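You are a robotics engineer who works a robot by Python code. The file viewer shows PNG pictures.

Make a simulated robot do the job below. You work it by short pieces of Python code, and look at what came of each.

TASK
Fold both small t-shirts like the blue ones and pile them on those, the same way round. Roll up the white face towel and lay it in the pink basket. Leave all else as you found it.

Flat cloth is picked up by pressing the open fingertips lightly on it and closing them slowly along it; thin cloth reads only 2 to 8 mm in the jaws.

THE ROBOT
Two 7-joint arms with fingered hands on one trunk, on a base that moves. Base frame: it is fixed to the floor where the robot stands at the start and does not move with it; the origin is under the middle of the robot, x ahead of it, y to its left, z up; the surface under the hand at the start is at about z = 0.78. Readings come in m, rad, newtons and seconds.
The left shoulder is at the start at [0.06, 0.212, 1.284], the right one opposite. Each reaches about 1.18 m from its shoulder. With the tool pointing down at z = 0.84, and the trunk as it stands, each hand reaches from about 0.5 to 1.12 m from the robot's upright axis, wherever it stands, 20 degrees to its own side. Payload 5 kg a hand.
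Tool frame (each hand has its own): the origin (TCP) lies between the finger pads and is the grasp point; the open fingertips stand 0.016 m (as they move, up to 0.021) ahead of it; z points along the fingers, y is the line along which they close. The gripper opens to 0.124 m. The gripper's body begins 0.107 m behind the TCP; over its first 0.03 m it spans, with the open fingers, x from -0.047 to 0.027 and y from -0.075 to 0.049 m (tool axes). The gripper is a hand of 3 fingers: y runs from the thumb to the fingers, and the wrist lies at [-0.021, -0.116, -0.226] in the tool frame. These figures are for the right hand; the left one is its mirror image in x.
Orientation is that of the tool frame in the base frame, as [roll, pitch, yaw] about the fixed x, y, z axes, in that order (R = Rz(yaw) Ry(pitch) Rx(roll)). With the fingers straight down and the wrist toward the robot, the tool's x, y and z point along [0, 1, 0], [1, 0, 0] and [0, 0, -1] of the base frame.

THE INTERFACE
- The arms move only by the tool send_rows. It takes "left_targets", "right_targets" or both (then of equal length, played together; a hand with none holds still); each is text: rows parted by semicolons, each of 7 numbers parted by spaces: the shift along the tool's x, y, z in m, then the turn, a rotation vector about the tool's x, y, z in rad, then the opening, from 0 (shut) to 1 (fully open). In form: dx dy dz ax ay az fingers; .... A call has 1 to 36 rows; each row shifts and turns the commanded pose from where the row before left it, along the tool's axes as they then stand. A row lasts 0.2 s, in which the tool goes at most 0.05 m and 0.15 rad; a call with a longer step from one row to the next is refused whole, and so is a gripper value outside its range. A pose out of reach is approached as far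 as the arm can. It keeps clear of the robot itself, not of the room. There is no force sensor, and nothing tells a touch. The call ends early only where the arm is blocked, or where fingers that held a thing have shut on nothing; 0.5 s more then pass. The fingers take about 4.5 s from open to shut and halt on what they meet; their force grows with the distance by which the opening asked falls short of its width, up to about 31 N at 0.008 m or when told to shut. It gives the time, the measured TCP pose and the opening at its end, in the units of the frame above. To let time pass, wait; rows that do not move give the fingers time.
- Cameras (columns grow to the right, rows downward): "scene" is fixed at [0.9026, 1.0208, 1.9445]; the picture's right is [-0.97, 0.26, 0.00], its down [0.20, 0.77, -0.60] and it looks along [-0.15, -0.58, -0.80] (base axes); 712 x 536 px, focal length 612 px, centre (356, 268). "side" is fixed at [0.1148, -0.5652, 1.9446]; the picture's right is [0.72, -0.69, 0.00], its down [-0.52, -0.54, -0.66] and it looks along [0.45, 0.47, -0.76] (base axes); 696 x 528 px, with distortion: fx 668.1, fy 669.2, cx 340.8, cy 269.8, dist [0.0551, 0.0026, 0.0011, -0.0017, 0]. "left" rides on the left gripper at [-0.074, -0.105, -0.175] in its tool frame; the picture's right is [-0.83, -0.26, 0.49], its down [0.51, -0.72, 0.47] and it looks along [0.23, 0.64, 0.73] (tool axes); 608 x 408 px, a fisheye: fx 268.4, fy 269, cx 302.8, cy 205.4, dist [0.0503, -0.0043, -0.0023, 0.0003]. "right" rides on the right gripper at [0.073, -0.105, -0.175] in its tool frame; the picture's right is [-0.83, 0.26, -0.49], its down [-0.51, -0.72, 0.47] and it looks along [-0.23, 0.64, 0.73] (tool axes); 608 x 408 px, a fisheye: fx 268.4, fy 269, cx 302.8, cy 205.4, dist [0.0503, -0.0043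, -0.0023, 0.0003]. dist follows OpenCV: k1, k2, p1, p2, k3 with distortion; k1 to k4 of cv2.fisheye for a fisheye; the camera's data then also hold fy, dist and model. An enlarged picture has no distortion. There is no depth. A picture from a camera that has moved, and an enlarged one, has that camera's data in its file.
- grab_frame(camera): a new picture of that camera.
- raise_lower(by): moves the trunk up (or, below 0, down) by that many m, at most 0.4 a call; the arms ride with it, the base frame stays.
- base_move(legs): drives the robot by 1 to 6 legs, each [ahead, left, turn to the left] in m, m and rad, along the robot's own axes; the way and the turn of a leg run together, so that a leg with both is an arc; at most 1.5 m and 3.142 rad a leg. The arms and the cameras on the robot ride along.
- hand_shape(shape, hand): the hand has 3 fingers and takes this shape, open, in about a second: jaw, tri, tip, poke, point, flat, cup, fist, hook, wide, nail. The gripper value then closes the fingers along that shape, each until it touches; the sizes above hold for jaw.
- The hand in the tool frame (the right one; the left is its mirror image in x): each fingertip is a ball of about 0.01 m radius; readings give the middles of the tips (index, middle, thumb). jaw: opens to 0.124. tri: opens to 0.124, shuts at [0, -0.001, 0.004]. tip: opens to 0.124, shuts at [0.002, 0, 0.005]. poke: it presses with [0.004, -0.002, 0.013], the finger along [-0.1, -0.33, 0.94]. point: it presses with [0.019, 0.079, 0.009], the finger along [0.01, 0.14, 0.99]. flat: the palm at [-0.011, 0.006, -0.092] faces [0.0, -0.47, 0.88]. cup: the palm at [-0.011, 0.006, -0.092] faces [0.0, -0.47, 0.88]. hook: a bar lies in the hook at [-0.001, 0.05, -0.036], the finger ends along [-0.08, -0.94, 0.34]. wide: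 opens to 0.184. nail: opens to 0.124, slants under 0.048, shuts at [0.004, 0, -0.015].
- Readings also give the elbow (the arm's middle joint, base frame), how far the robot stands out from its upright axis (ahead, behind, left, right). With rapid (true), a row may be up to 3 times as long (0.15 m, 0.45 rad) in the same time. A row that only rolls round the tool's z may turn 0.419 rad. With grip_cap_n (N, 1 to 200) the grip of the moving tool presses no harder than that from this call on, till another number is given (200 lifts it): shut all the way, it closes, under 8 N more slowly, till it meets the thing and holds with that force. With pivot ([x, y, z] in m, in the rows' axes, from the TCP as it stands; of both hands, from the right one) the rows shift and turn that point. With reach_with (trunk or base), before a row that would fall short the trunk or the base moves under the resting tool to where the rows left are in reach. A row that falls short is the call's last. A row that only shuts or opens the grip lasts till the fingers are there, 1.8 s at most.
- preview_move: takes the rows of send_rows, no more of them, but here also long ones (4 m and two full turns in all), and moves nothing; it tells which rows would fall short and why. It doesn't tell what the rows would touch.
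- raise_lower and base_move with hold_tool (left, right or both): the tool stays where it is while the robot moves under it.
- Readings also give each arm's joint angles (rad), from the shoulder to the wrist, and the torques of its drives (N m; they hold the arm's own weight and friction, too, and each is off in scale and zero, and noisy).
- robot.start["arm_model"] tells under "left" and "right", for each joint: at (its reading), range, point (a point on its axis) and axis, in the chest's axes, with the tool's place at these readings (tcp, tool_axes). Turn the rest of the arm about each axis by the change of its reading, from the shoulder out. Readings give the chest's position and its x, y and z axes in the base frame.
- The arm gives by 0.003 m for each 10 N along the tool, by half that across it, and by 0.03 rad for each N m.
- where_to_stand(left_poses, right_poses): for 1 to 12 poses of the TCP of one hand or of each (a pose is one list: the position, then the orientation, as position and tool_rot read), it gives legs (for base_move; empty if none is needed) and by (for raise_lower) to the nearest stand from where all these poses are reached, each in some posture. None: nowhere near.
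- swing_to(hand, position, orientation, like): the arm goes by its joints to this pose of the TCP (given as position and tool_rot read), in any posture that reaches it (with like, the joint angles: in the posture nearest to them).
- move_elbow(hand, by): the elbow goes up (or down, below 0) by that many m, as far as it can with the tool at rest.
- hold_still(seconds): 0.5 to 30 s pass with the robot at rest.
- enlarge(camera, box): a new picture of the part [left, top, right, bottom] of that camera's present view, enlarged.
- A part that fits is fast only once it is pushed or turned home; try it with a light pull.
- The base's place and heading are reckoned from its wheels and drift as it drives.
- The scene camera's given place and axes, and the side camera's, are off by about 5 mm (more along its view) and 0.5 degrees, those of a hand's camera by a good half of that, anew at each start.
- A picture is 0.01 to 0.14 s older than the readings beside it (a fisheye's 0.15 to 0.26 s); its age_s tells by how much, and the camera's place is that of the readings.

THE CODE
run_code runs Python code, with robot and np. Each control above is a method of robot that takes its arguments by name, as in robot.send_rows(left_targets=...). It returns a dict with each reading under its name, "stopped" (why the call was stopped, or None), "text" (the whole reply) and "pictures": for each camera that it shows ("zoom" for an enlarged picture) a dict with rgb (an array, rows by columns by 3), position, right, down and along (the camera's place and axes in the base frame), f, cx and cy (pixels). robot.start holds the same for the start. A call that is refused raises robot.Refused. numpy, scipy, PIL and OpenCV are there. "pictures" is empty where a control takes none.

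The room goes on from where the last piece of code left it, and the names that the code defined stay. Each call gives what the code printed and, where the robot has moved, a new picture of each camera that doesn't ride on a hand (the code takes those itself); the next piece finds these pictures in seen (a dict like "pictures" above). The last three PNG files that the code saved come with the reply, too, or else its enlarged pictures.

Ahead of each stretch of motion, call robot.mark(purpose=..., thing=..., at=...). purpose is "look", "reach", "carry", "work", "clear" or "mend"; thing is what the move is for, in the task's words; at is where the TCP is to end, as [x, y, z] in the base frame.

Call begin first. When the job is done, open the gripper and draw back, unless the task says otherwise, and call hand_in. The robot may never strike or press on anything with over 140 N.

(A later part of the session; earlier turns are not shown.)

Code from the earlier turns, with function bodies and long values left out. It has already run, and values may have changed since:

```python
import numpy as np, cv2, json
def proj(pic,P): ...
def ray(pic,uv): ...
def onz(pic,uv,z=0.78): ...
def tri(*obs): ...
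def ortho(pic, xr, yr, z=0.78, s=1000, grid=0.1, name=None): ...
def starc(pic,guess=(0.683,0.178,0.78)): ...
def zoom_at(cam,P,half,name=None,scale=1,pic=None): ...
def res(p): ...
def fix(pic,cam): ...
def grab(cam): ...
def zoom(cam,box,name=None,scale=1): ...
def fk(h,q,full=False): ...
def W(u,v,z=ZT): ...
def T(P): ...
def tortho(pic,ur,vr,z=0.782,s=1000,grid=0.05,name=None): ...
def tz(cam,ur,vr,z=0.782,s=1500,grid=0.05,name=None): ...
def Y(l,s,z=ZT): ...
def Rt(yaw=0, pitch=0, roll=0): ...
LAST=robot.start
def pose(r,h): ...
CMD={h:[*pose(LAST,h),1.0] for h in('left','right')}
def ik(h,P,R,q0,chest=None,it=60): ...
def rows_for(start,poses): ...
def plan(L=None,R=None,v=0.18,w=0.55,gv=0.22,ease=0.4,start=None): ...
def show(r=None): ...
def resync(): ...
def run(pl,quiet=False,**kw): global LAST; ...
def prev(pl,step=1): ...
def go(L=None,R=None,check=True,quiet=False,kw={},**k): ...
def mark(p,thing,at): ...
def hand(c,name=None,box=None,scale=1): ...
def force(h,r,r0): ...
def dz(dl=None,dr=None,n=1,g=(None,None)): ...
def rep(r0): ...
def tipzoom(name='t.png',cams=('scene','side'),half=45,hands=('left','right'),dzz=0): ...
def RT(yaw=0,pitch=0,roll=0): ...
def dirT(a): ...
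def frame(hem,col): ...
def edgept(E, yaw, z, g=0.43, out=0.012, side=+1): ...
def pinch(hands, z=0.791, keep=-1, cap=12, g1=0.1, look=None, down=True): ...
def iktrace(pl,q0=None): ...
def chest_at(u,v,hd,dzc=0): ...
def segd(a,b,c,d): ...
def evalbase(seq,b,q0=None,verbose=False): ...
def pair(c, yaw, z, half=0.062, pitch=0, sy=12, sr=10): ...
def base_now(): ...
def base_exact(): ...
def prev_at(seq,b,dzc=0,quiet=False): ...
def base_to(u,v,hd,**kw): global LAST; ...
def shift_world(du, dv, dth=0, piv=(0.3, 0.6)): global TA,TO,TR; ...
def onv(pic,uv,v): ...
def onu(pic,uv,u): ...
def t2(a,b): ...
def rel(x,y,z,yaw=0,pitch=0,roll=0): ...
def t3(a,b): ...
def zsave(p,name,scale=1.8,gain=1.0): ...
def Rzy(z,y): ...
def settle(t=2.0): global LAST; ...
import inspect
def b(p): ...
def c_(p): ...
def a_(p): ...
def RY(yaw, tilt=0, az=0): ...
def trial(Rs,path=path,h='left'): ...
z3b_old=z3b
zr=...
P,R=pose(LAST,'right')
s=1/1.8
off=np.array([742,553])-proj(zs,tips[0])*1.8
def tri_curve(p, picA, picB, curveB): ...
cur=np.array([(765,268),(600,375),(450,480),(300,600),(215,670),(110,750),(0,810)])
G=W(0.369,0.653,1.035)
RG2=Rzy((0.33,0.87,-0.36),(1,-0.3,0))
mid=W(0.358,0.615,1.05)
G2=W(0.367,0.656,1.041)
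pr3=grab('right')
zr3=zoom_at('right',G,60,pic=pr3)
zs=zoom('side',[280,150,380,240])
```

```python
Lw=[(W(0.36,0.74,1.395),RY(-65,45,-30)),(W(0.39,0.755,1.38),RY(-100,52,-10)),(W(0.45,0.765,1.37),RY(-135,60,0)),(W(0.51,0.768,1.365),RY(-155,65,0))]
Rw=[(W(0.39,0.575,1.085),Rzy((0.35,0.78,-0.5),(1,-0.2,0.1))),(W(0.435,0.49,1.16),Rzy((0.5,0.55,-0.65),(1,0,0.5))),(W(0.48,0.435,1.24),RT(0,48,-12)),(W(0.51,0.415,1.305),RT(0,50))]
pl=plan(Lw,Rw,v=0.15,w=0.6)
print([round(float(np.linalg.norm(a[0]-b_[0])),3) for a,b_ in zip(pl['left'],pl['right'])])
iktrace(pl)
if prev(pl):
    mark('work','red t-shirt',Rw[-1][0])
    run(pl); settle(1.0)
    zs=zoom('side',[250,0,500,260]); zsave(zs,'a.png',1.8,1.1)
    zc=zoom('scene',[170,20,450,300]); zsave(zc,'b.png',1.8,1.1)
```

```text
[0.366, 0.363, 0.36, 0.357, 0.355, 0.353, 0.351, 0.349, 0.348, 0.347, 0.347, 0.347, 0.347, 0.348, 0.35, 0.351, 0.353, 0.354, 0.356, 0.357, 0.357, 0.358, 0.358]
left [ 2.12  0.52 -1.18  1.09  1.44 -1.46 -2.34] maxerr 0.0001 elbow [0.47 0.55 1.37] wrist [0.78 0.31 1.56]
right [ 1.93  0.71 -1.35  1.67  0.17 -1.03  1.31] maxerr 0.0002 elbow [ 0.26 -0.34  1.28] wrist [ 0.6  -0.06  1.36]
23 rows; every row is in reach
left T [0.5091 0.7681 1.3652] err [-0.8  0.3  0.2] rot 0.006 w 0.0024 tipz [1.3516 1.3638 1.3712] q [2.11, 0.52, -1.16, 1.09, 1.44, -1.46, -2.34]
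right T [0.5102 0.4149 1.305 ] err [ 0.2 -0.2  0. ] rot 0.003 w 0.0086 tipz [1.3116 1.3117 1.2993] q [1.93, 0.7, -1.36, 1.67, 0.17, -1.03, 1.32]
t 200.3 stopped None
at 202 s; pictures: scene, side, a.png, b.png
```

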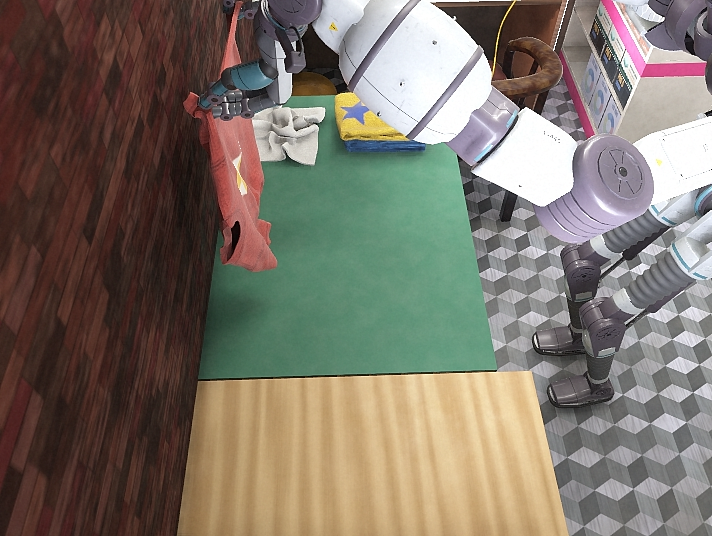

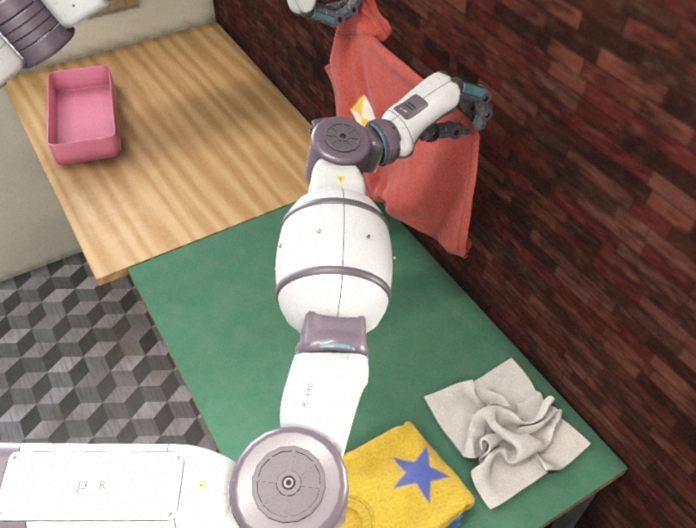

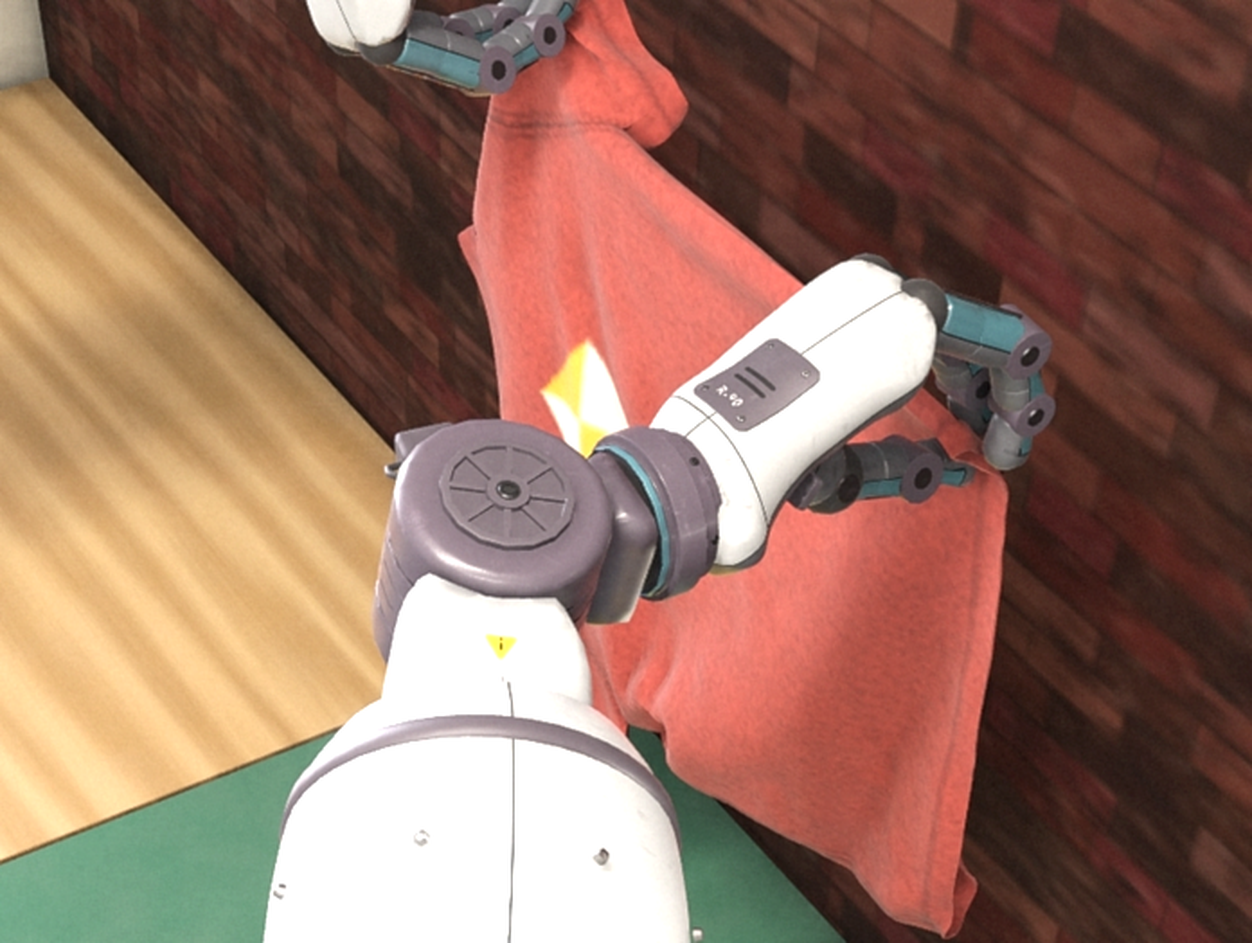

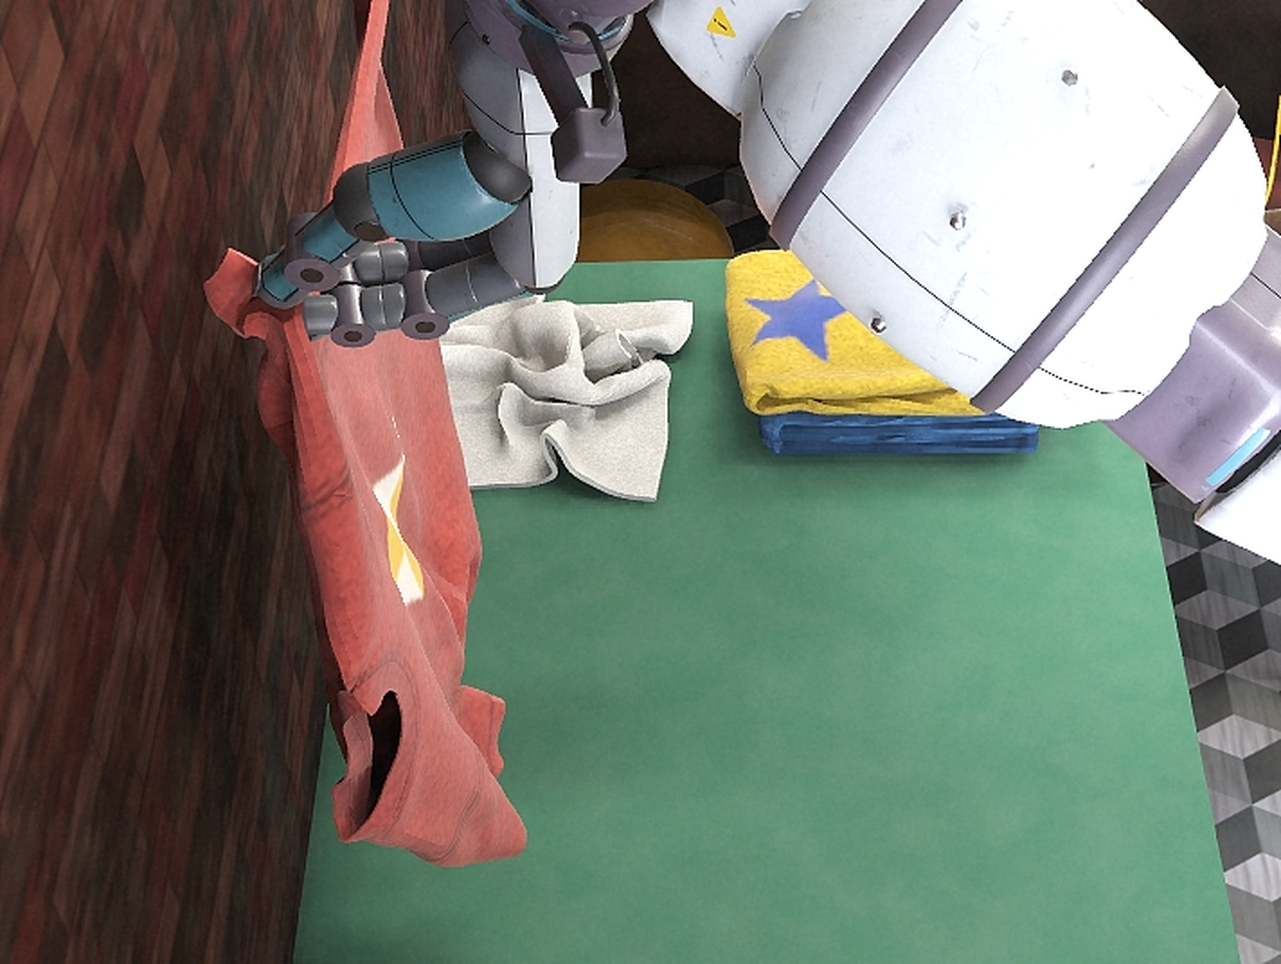

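```python
pl_=hand('left','a.png'); pr_=hand('right','b.png')
zc2=zoom('scene',[200,190,320,290]); zsave(zc2,'c.png',1.5,1.1)
```

```text
at 204 s; pictures: a.png, b.png, c.png
```

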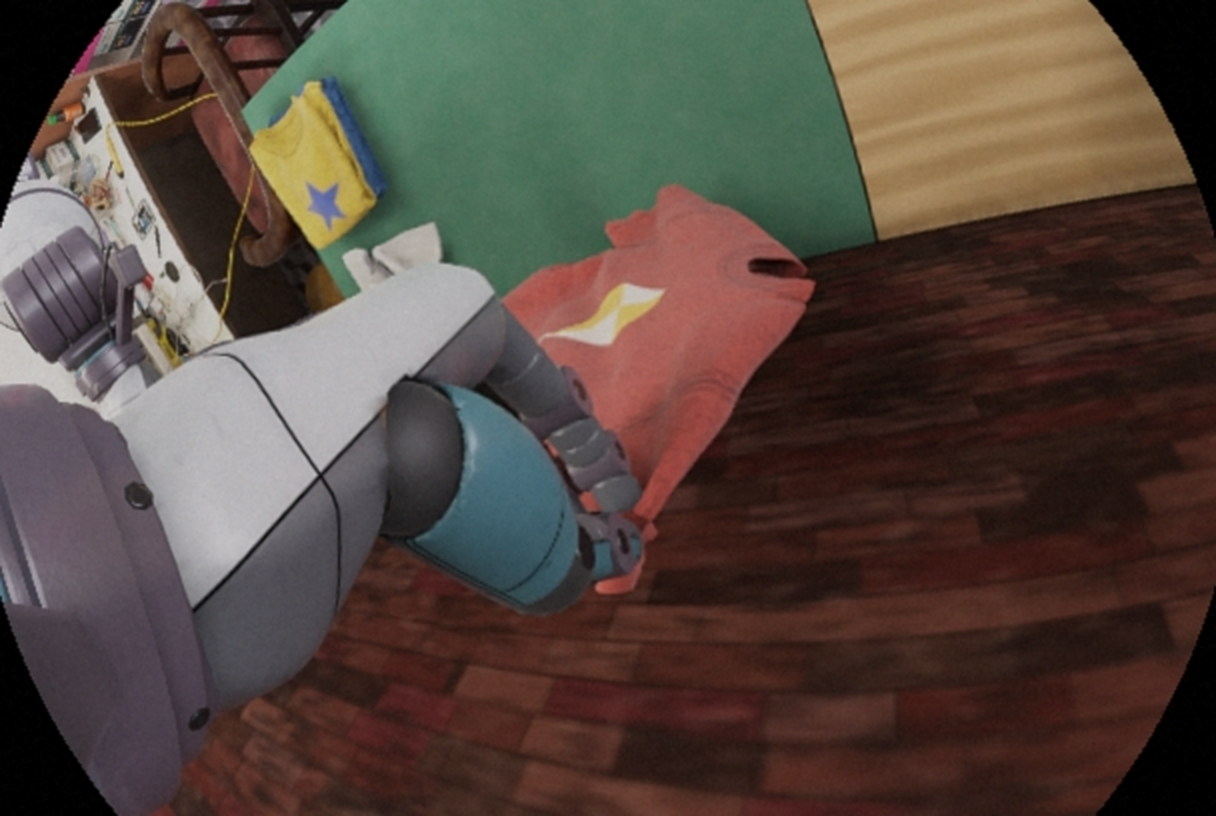

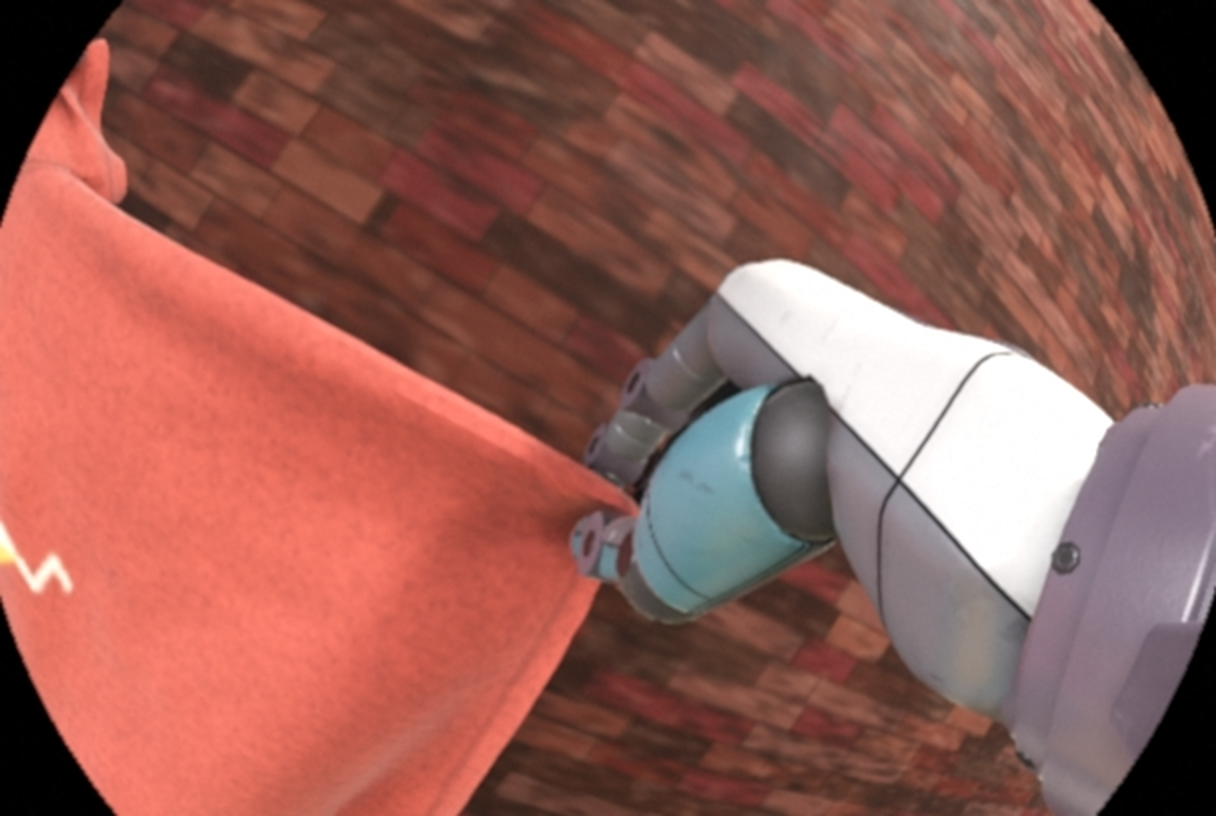

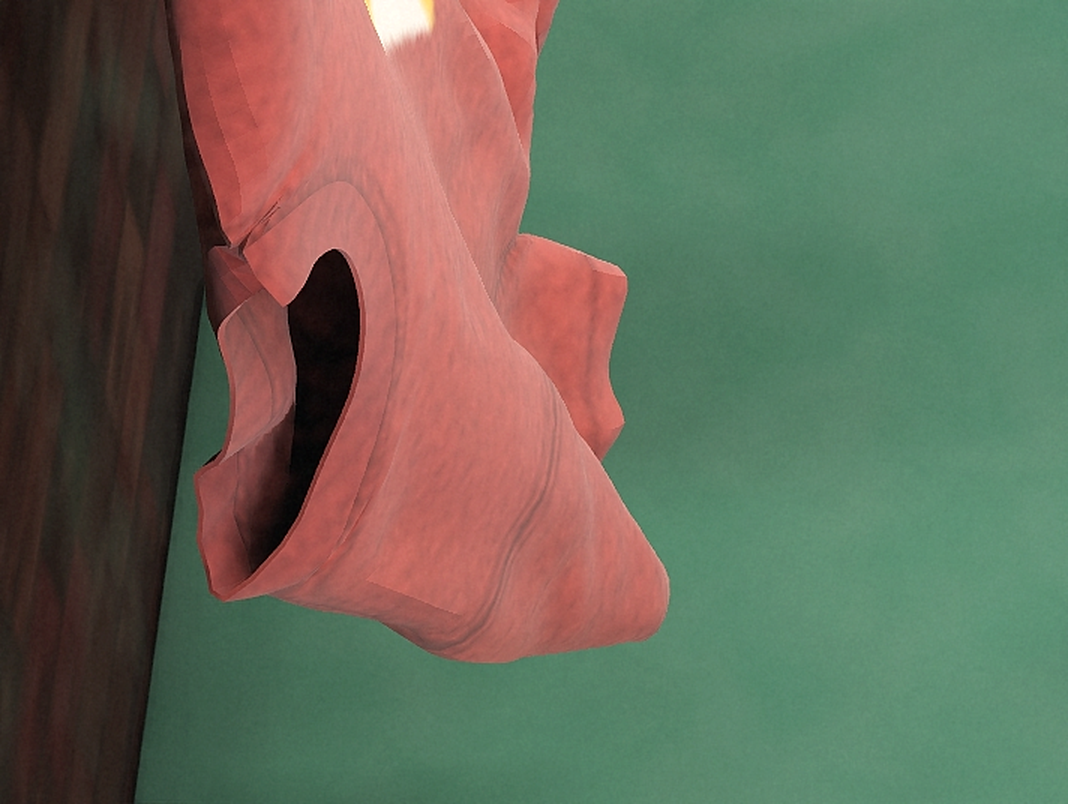

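```python
zl=zoom('left',[280,70,420,175]); zsave(zl,'a.png',1.6,1.6)
print(zl['rgb'].shape)
for n,(a,b_) in dict(tip=((668,590),(672,186)),cufflow=((627,275),(607,226)),armpit=((520,235),(612,252)),collarlow=((222,600),(808,268)),shoulder=((470,660),(735,208))).items():
    Q,e=tri((zc2,np.array(a)/1.5),(pl_,np.array(b_)/2));print(n,T(Q).round(3),np.round(e,4))
```

```text
(608, 608, 3)
tip [0.467 0.705 0.885] [0.0047 0.0047]
cufflow [0.478 0.629 0.928] [0.0057 0.0057]
armpit [0.504 0.631 0.949] [0.0057 0.0057]
collarlow [0.538 0.843 1.067] [0.003 0.003]
shoulder [0.502 0.778 0.954] [0.0009 0.0009]
at 204 s; pictures: a.png
```

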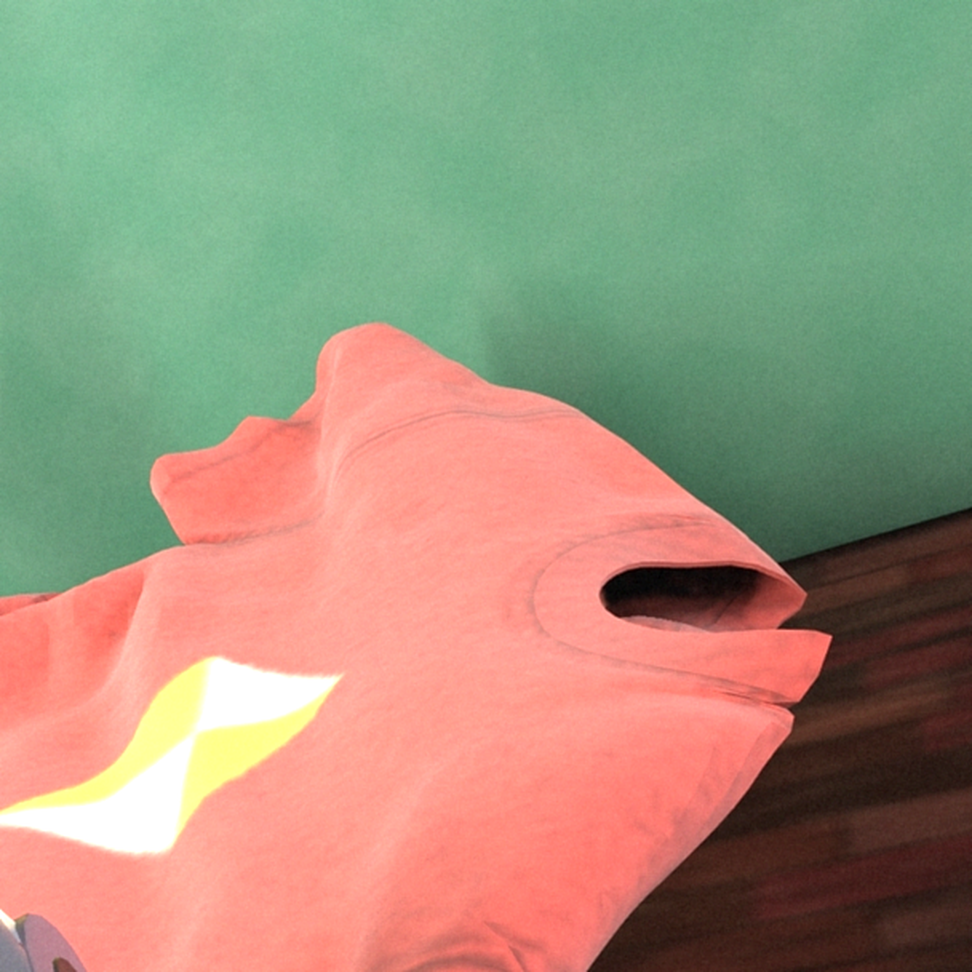

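```python
for n,p,u in [('far hem',(948,935),0.52),('near hem',(1005,480),0.525),('near armpit',(628,128),0.525),('near shoulder',(490,115),0.52),('near collar',(462,235),0.54),('cuff low',(688,105),0.55),('far armpit',(660,730),0.504),('far side',(680,770),0.49)]:
    print(n,onu(zs,np.array(p)/1.8,u).round(3))
zs2=zoom('side',[300,0,420,90]); zsave(zs2,'a.png',1.5,1.1)
zc3=zoom('scene',[170,70,260,160]); zsave(zc3,'b.png',1.5,1.1)
```

```text
far hem [0.52  0.389 1.028]
near hem [0.525 0.413 1.294]
near armpit [0.525 0.716 1.31 ]
near shoulder [0.52  0.843 1.257]
near collar [0.54  0.912 1.141]
cuff low [0.55  0.701 1.322]
far armpit [0.504 0.627 0.985]
far side [0.49  0.586 0.995]
at 204 s; pictures: a.png, b.png
```

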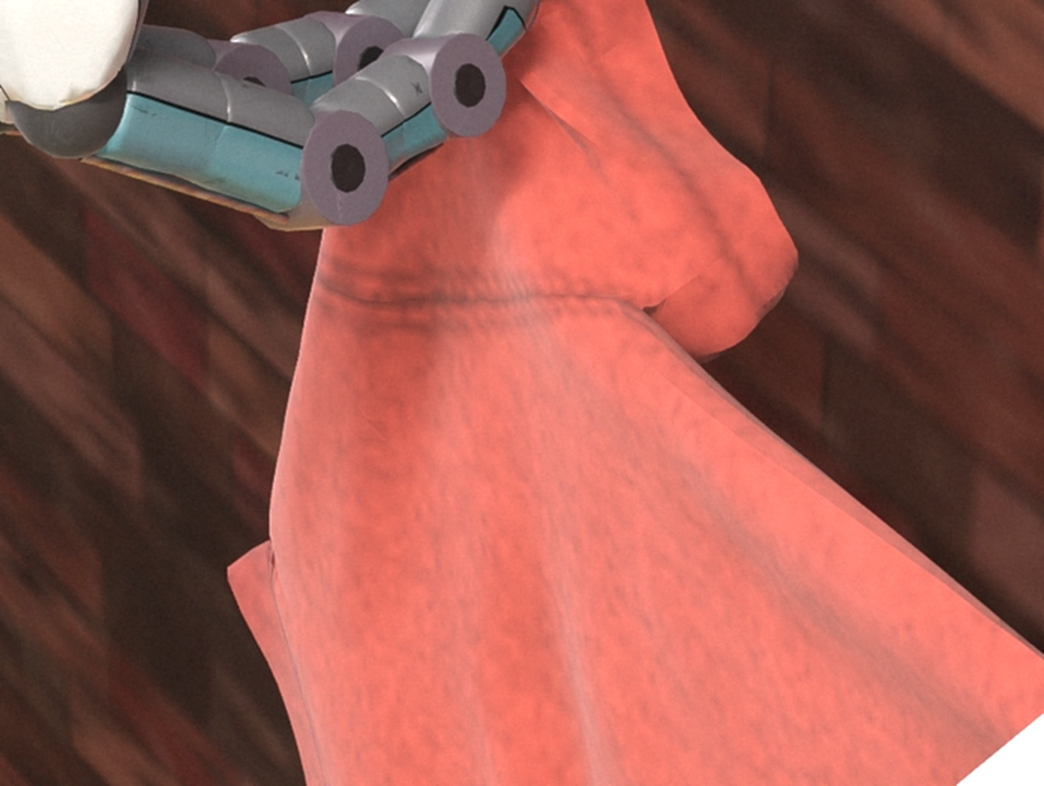

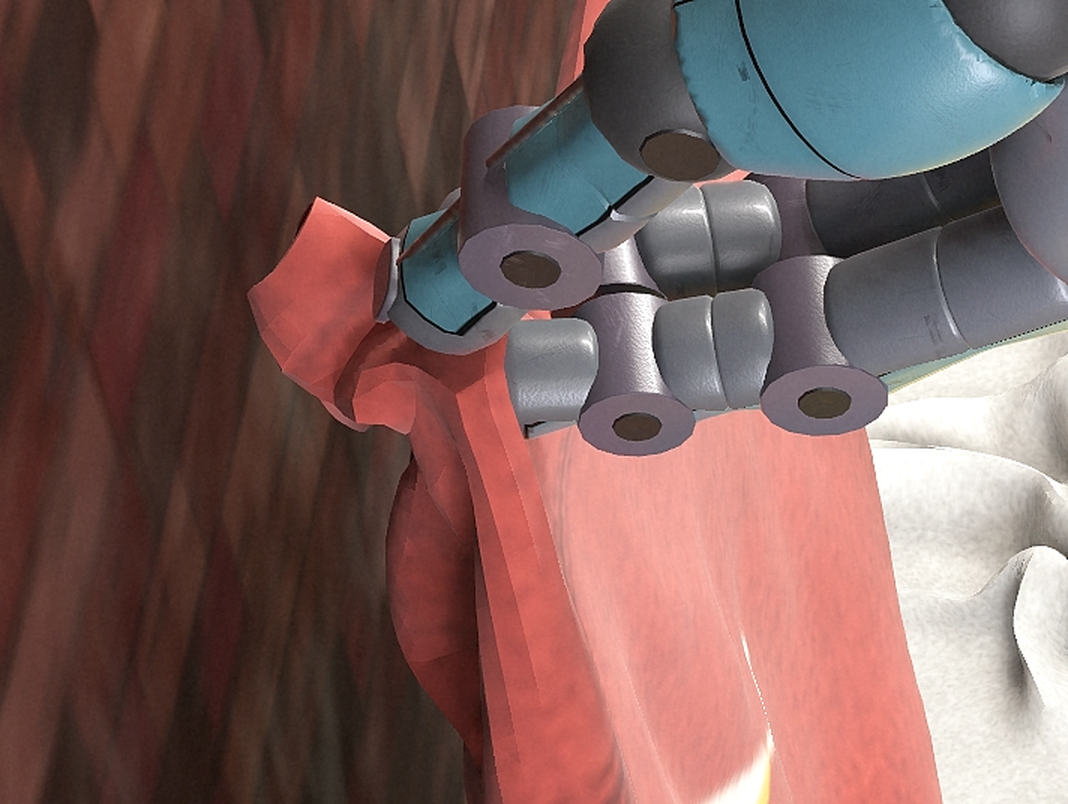

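```python
Lw=[(W(0.55,0.762,1.30),RY(-155,65,0)),(W(0.54,0.762,1.258),RY(-155,62,0)),(W(0.47,0.762,1.24),RY(-155,58,0)),(W(0.40,0.762,1.205),RY(-155,55,0))]
Rw=[(W(0.55,0.412,1.23),RT(0,50)),(W(0.54,0.412,1.185),RT(0,48)),(W(0.47,0.412,1.167),RT(0,46)),(W(0.405,0.412,1.133),RT(0,44))]
pl=plan(Lw,Rw,v=0.13)
iktrace(pl)
if prev(pl):
    mark('work','red t-shirt',W(0.03,0.762,0.84))
    run(pl)
    zc2=zoom('scene',[190,130,350,320]); zsave(zc2,'a.png',1.8,1.1)
    hand('left','b.png')
```

```text
left [ 1.92  0.72 -1.19  1.52  1.47 -1.48 -2.1 ] maxerr 0.0001 elbow [0.44 0.64 1.28] wrist [0.71 0.32 1.43]
right [ 1.72  0.83 -1.41  1.95  0.02 -1.17  1.46] maxerr 0.0001 elbow [ 0.21 -0.38  1.2 ] wrist [ 0.5  -0.04  1.21]
13 rows; every row is in reach
left T [0.3993 0.7623 1.2044] err [-0.6  0.4 -0.6] rot 0.005 w 0.0022 tipz [1.1911 1.2025 1.2095] q [1.93, 0.73, -1.21, 1.52, 1.48, -1.46, -2.1]
right T [0.4051 0.4119 1.1325] err [ 0.  -0.1 -0.5] rot 0.004 w 0.0086 tipz [1.138  1.1381 1.1273] q [1.72, 0.83, -1.42, 1.96, 0.01, -1.17, 1.47]
t 206.9 stopped None
at 208 s; pictures: scene, side, a.png, b.png
```

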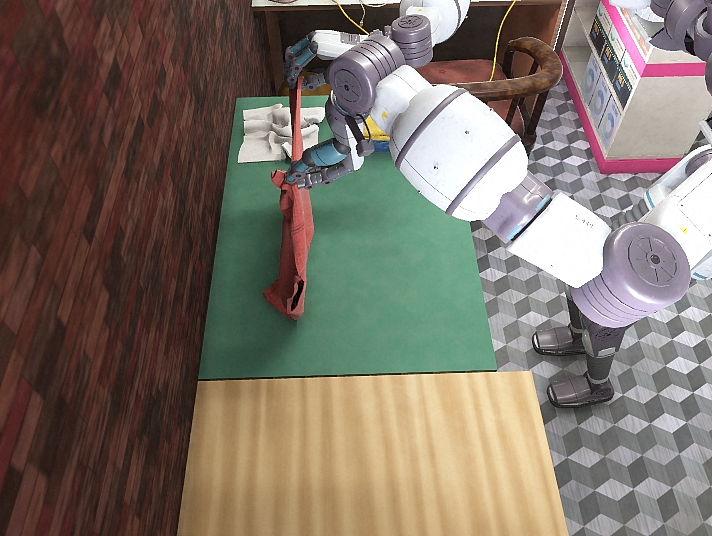

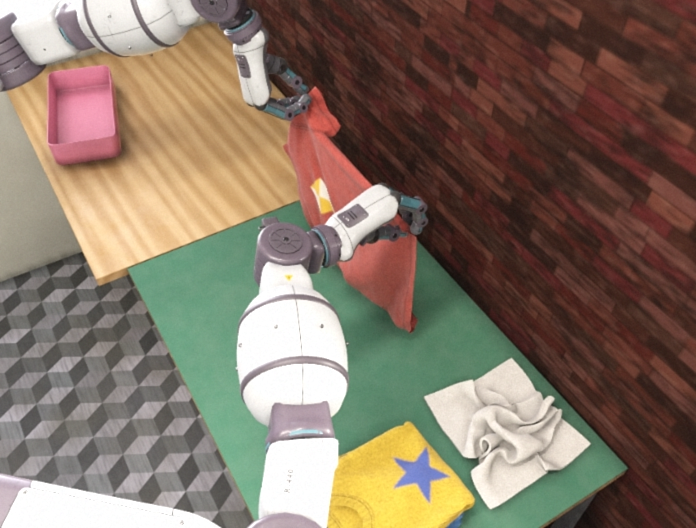

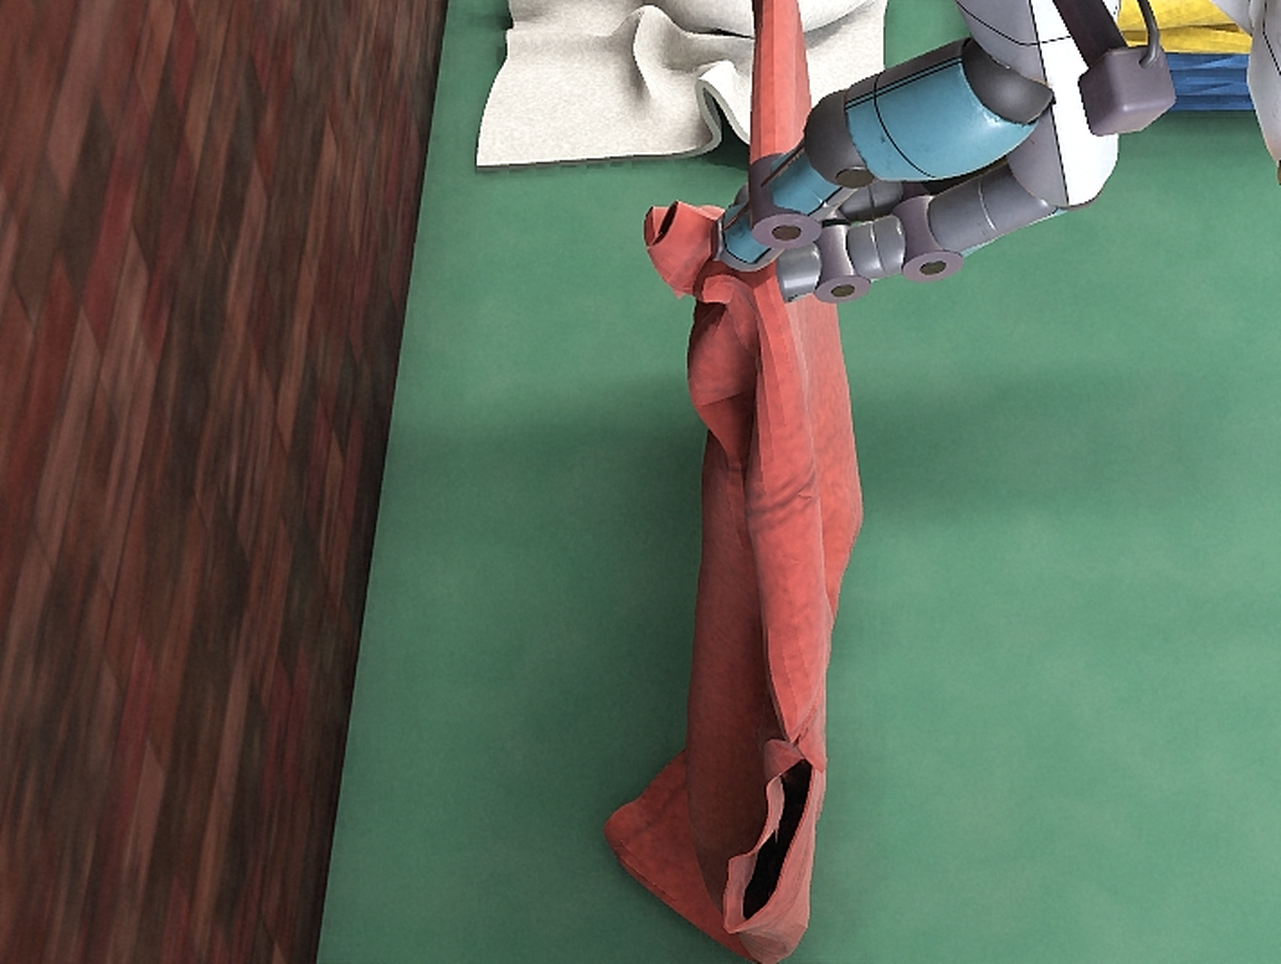

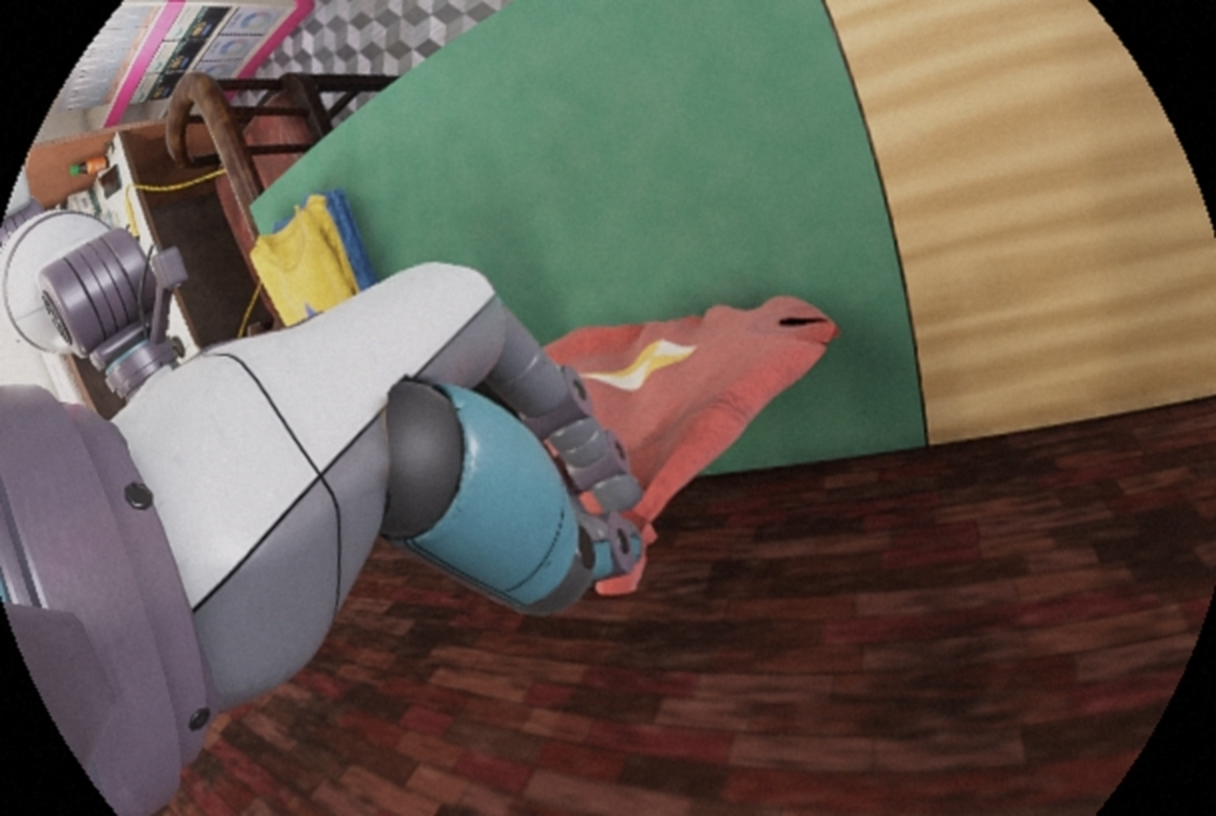

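```python
print(T(onz(zc2,np.array((605,830))/1.8,0.785)))
Lw=[(W(0.325,0.762,1.14),RY(-155,52,0)),(W(0.235,0.762,1.055),RY(-155,48,0)),(W(0.135,0.762,0.965),RY(-155,44,0)),(W(0.055,0.762,0.89),RY(-155,40,0)),(W(0.025,0.762,0.86),RY(-155,38,0))]
Rw=[(W(0.338,0.412,1.068),RT(0,42)),(W(0.26,0.412,0.983),RT(0,38)),(W(0.175,0.412,0.90),RT(0,34)),(W(0.11,0.412,0.845),RT(0,30)),(W(0.085,0.412,0.83),RT(0,28))]
pl=plan(Lw,Rw,v=0.14)
iktrace(pl)
if prev(pl):
    run(pl)
    tz('scene',(-0.05,0.63),(0.3,0.98),0.785,1500,'a.png'); tz('side',(-0.05,0.63),(0.3,0.98),0.785,1500,'b.png')
```

```text
[0.50428397 0.71512025 0.785     ]
left [ 1.43  1.16 -1.44  2.31  1.23 -1.19 -1.7 ] maxerr 0.0000 elbow [0.28 0.81 1.18] wrist [0.41 0.39 1.11]
right [ 1.24  0.93 -1.69  2.35 -0.38 -1.49  1.72] maxerr 0.0002 elbow [ 0.09 -0.39  1.07] wrist [0.22 0.02 0.97]
21 rows; every row is in reach
left T [0.025  0.7612 0.8604] err [-0.2 -0.7  0.4] rot 0.003 w 0.0024 tipz [0.8478 0.858  0.8629] q [1.43, 1.16, -1.44, 2.31, 1.23, -1.19, -1.7]
right T [0.0855 0.4118 0.8297] err [ 0.4 -0.3 -0.3] rot 0.004 w 0.0086 tipz [0.8318 0.8322 0.8259] q [1.24, 0.94, -1.69, 2.34, -0.39, -1.49, 1.72]
t 212.3 stopped None
Traceback (most recent call last):
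  File "code88", line 8, in <module>
    tz('scene',(-0.05,0.63),(0.3,0.98),0.785,1500,'a.png'); tz('side',(-0.05,0.63),(0.3,0.98),0.785,1500,'b.png')
    ~~^^^^^^^^^^^^^^^^^^^^^^^^^^^^^^^^^^^^^^^^^^^^^^^^^^^^
  File "code7", line 13, in tz
    p=zoom(cam,box);tortho(p,ur,vr,z,s,grid,name);return p
                    ~~~~~~^^^^^^^^^^^^^^^^^^^^^^^
  File "code7", line 8, in tortho
    return ortho(q,ur,vr,z,s,grid,name)
  File "code2", line 44, in ortho
    for x in np.arange(np.ceil(xr[0]/grid-1e-6)*grid,xr[1],grid):
                               ~~~~~^~~~~
TypeError: unsupported operand type(s) for /: 'float' and 'str'
at 212 s; pictures: scene, side, 622_zoom.png
```

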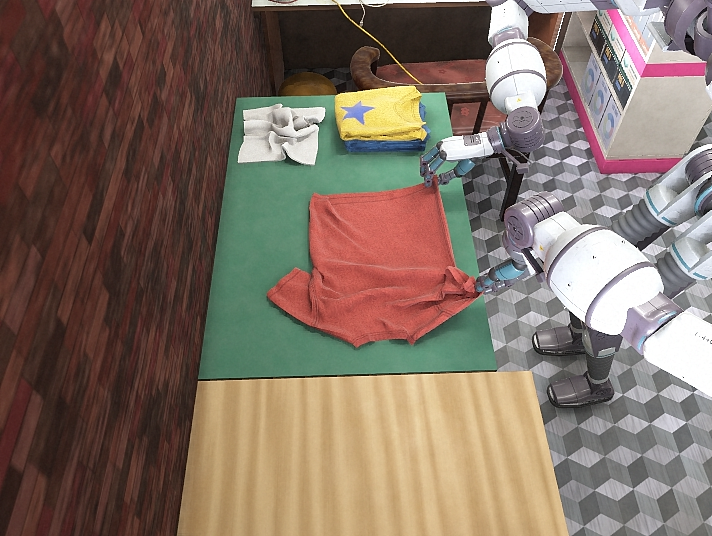

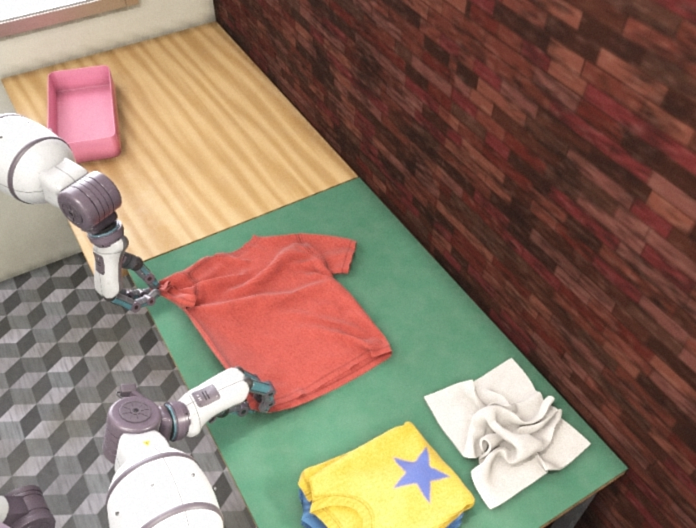

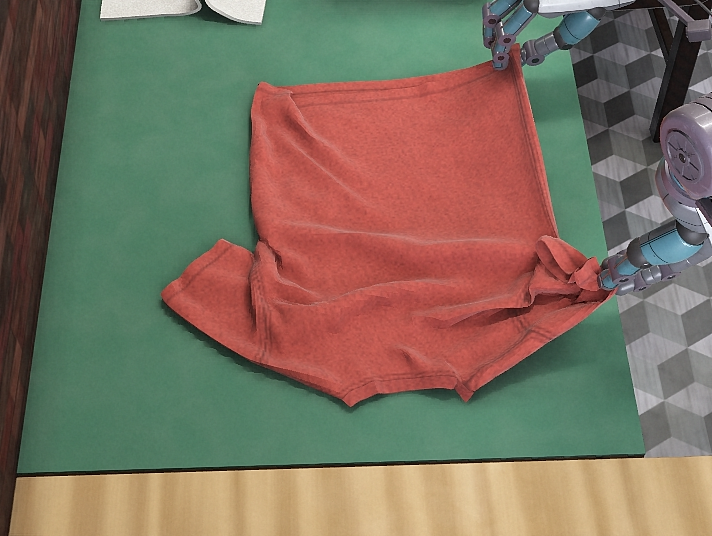

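```python
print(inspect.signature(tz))
pa=tz('scene',(-0.05,0.57),(0.33,0.95),0.785,1600,name='a.png'); pb=tz('side',(-0.05,0.57),(0.33,0.95),0.785,1600,name='b.png')
zz_=zoom('scene',[400,240,510,330]); zsave(zz_,'c.png',1.6,1.15)
```

```text
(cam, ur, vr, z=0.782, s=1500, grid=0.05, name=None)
at 213 s; pictures: a.png, b.png, c.png
```

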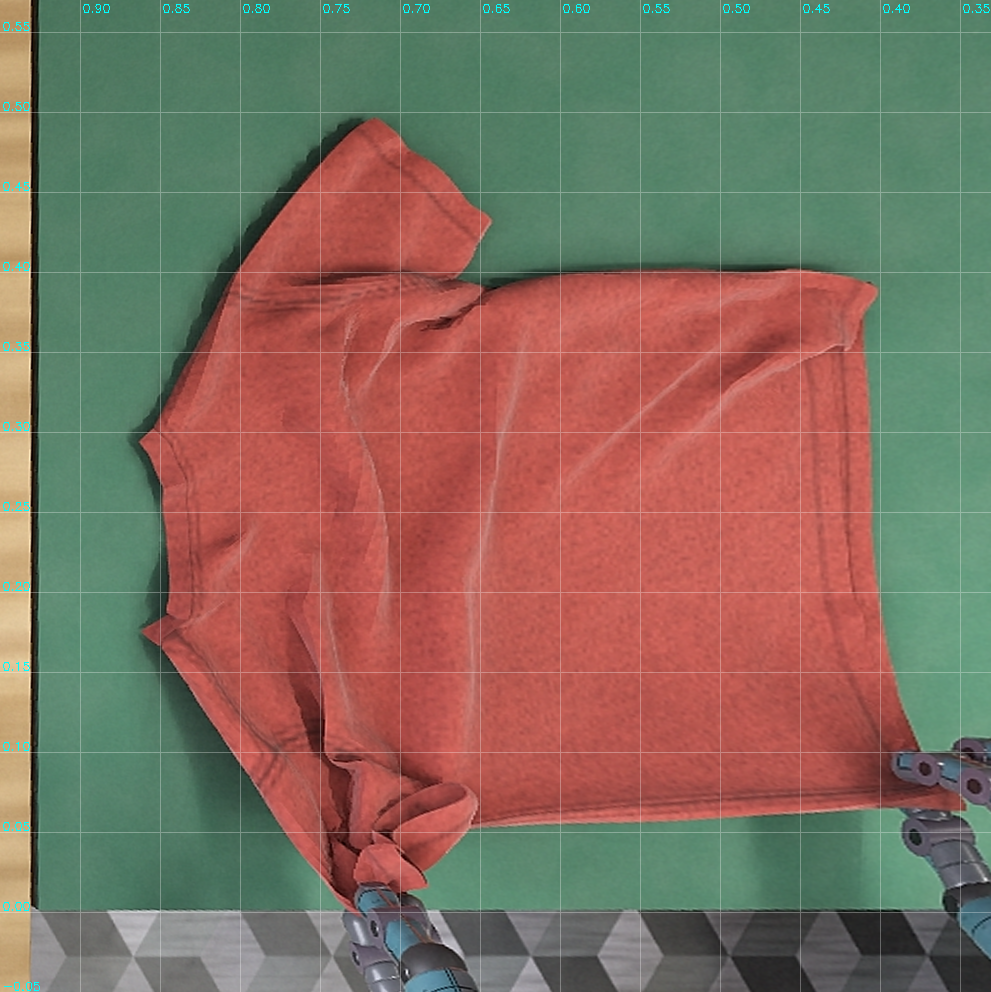

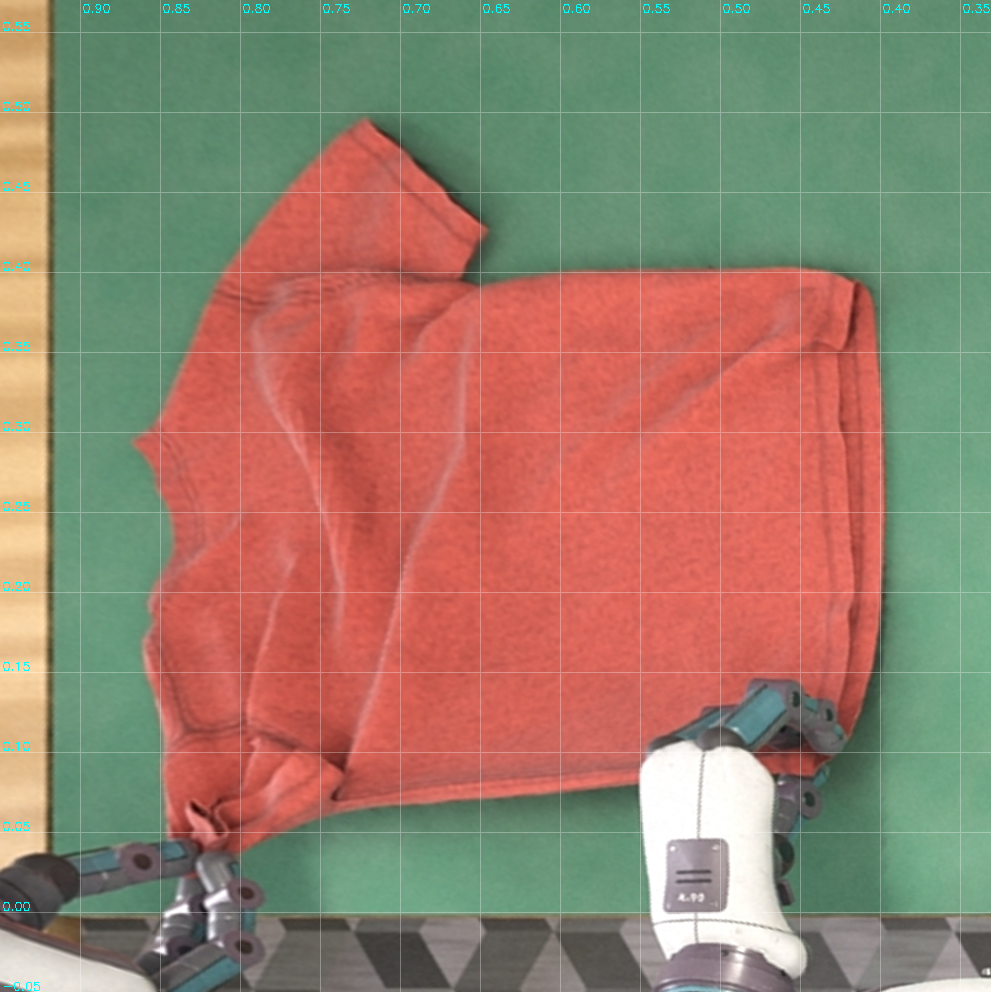

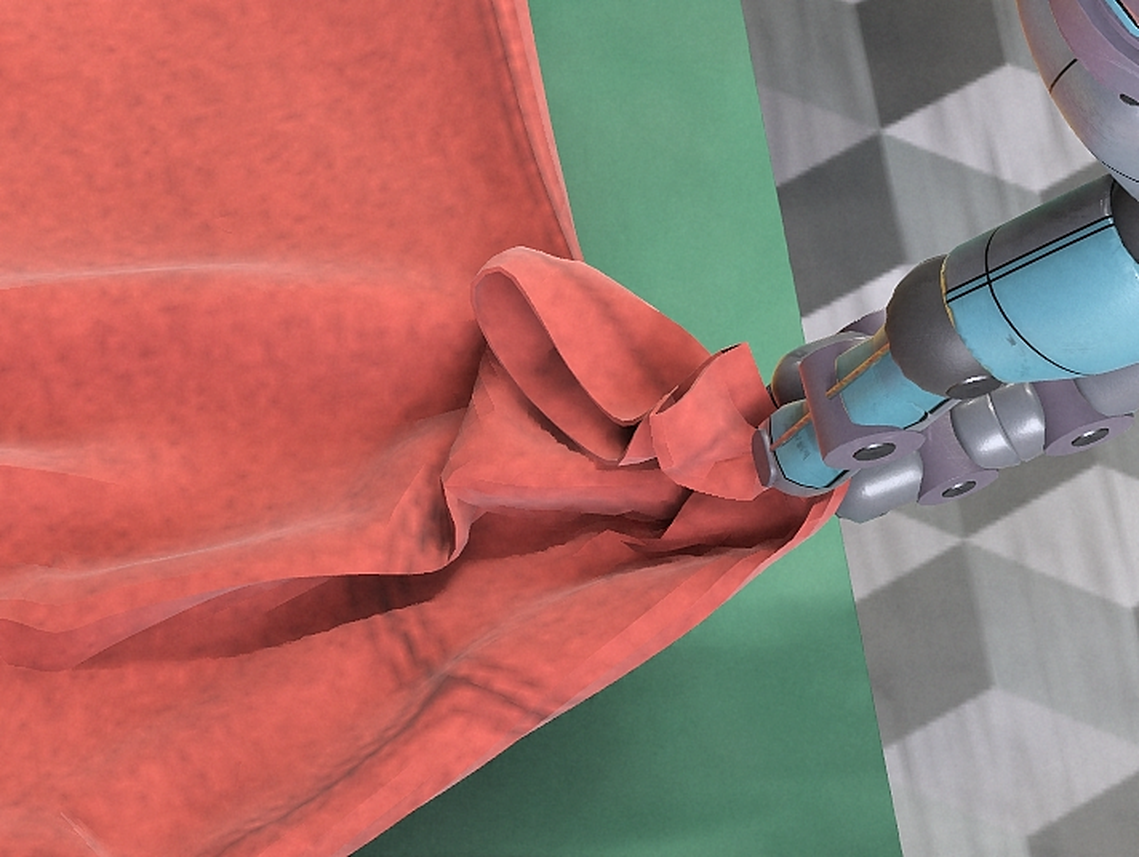

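```python
SR=frame((0.228,0.405),(0.235,0.86))
Lw=[(W(0.07,0.762,0.893),RY(-155,34,0)),(W(0.14,0.763,0.905),RY(-155,28,0)),(W(0.21,0.764,0.882),RY(-155,22,0)),(W(0.252,0.764,0.845),RY(-155,17,0)),(W(0.268,0.764,0.818),RY(-155,15,0))]
Rw=[(W(0.105,0.412,0.841),RT(0,22)),(W(0.138,0.412,0.847),RT(0,14)),(W(0.17,0.412,0.838),RT(0,6)),(W(0.19,0.412,0.821),RT(0,0)),(W(0.198,0.412,0.806),RT(0,-3))]
pl=plan(Lw,Rw,v=0.11)
iktrace(pl)
if prev(pl):
    mark('work','red t-shirt',Lw[-1][0])
    run(pl)
    pa=tz('scene',(0.0,0.55),(0.35,0.92),0.79,1600,name='a.png'); pb=tz('side',(0.0,0.55),(0.35,0.92),0.79,1600,name='b.png')
```

```text
left [ 1.59  0.65 -1.41  1.31  1.7  -1.55 -2.17] maxerr 0.0001 elbow [0.43 0.61 1.14] wrist [0.75 0.31 1.07]
right [ 1.48  0.84 -1.54  2.    0.54 -1.25  1.38] maxerr 0.0001 elbow [ 0.17 -0.38  1.12] wrist [ 0.43 -0.03  1.04]
16 rows; every row is in reach
left T [0.2676 0.7634 0.8183] err [-0.5 -0.5  0.3] rot 0.005 w 0.0024 tipz [0.8098 0.8156 0.8181] q [1.58, 0.65, -1.4, 1.31, 1.69, -1.55, -2.17]
right T [0.1983 0.4119 0.8061] err [ 0.3 -0.1  0.1] rot 0.004 w 0.0086 tipz [0.8014 0.8021 0.8057] q [1.47, 0.84, -1.53, 2.0, 0.54, -1.24, 1.38]
t 216.5 stopped None
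at 217 s; pictures: scene, side, a.png, b.png
```

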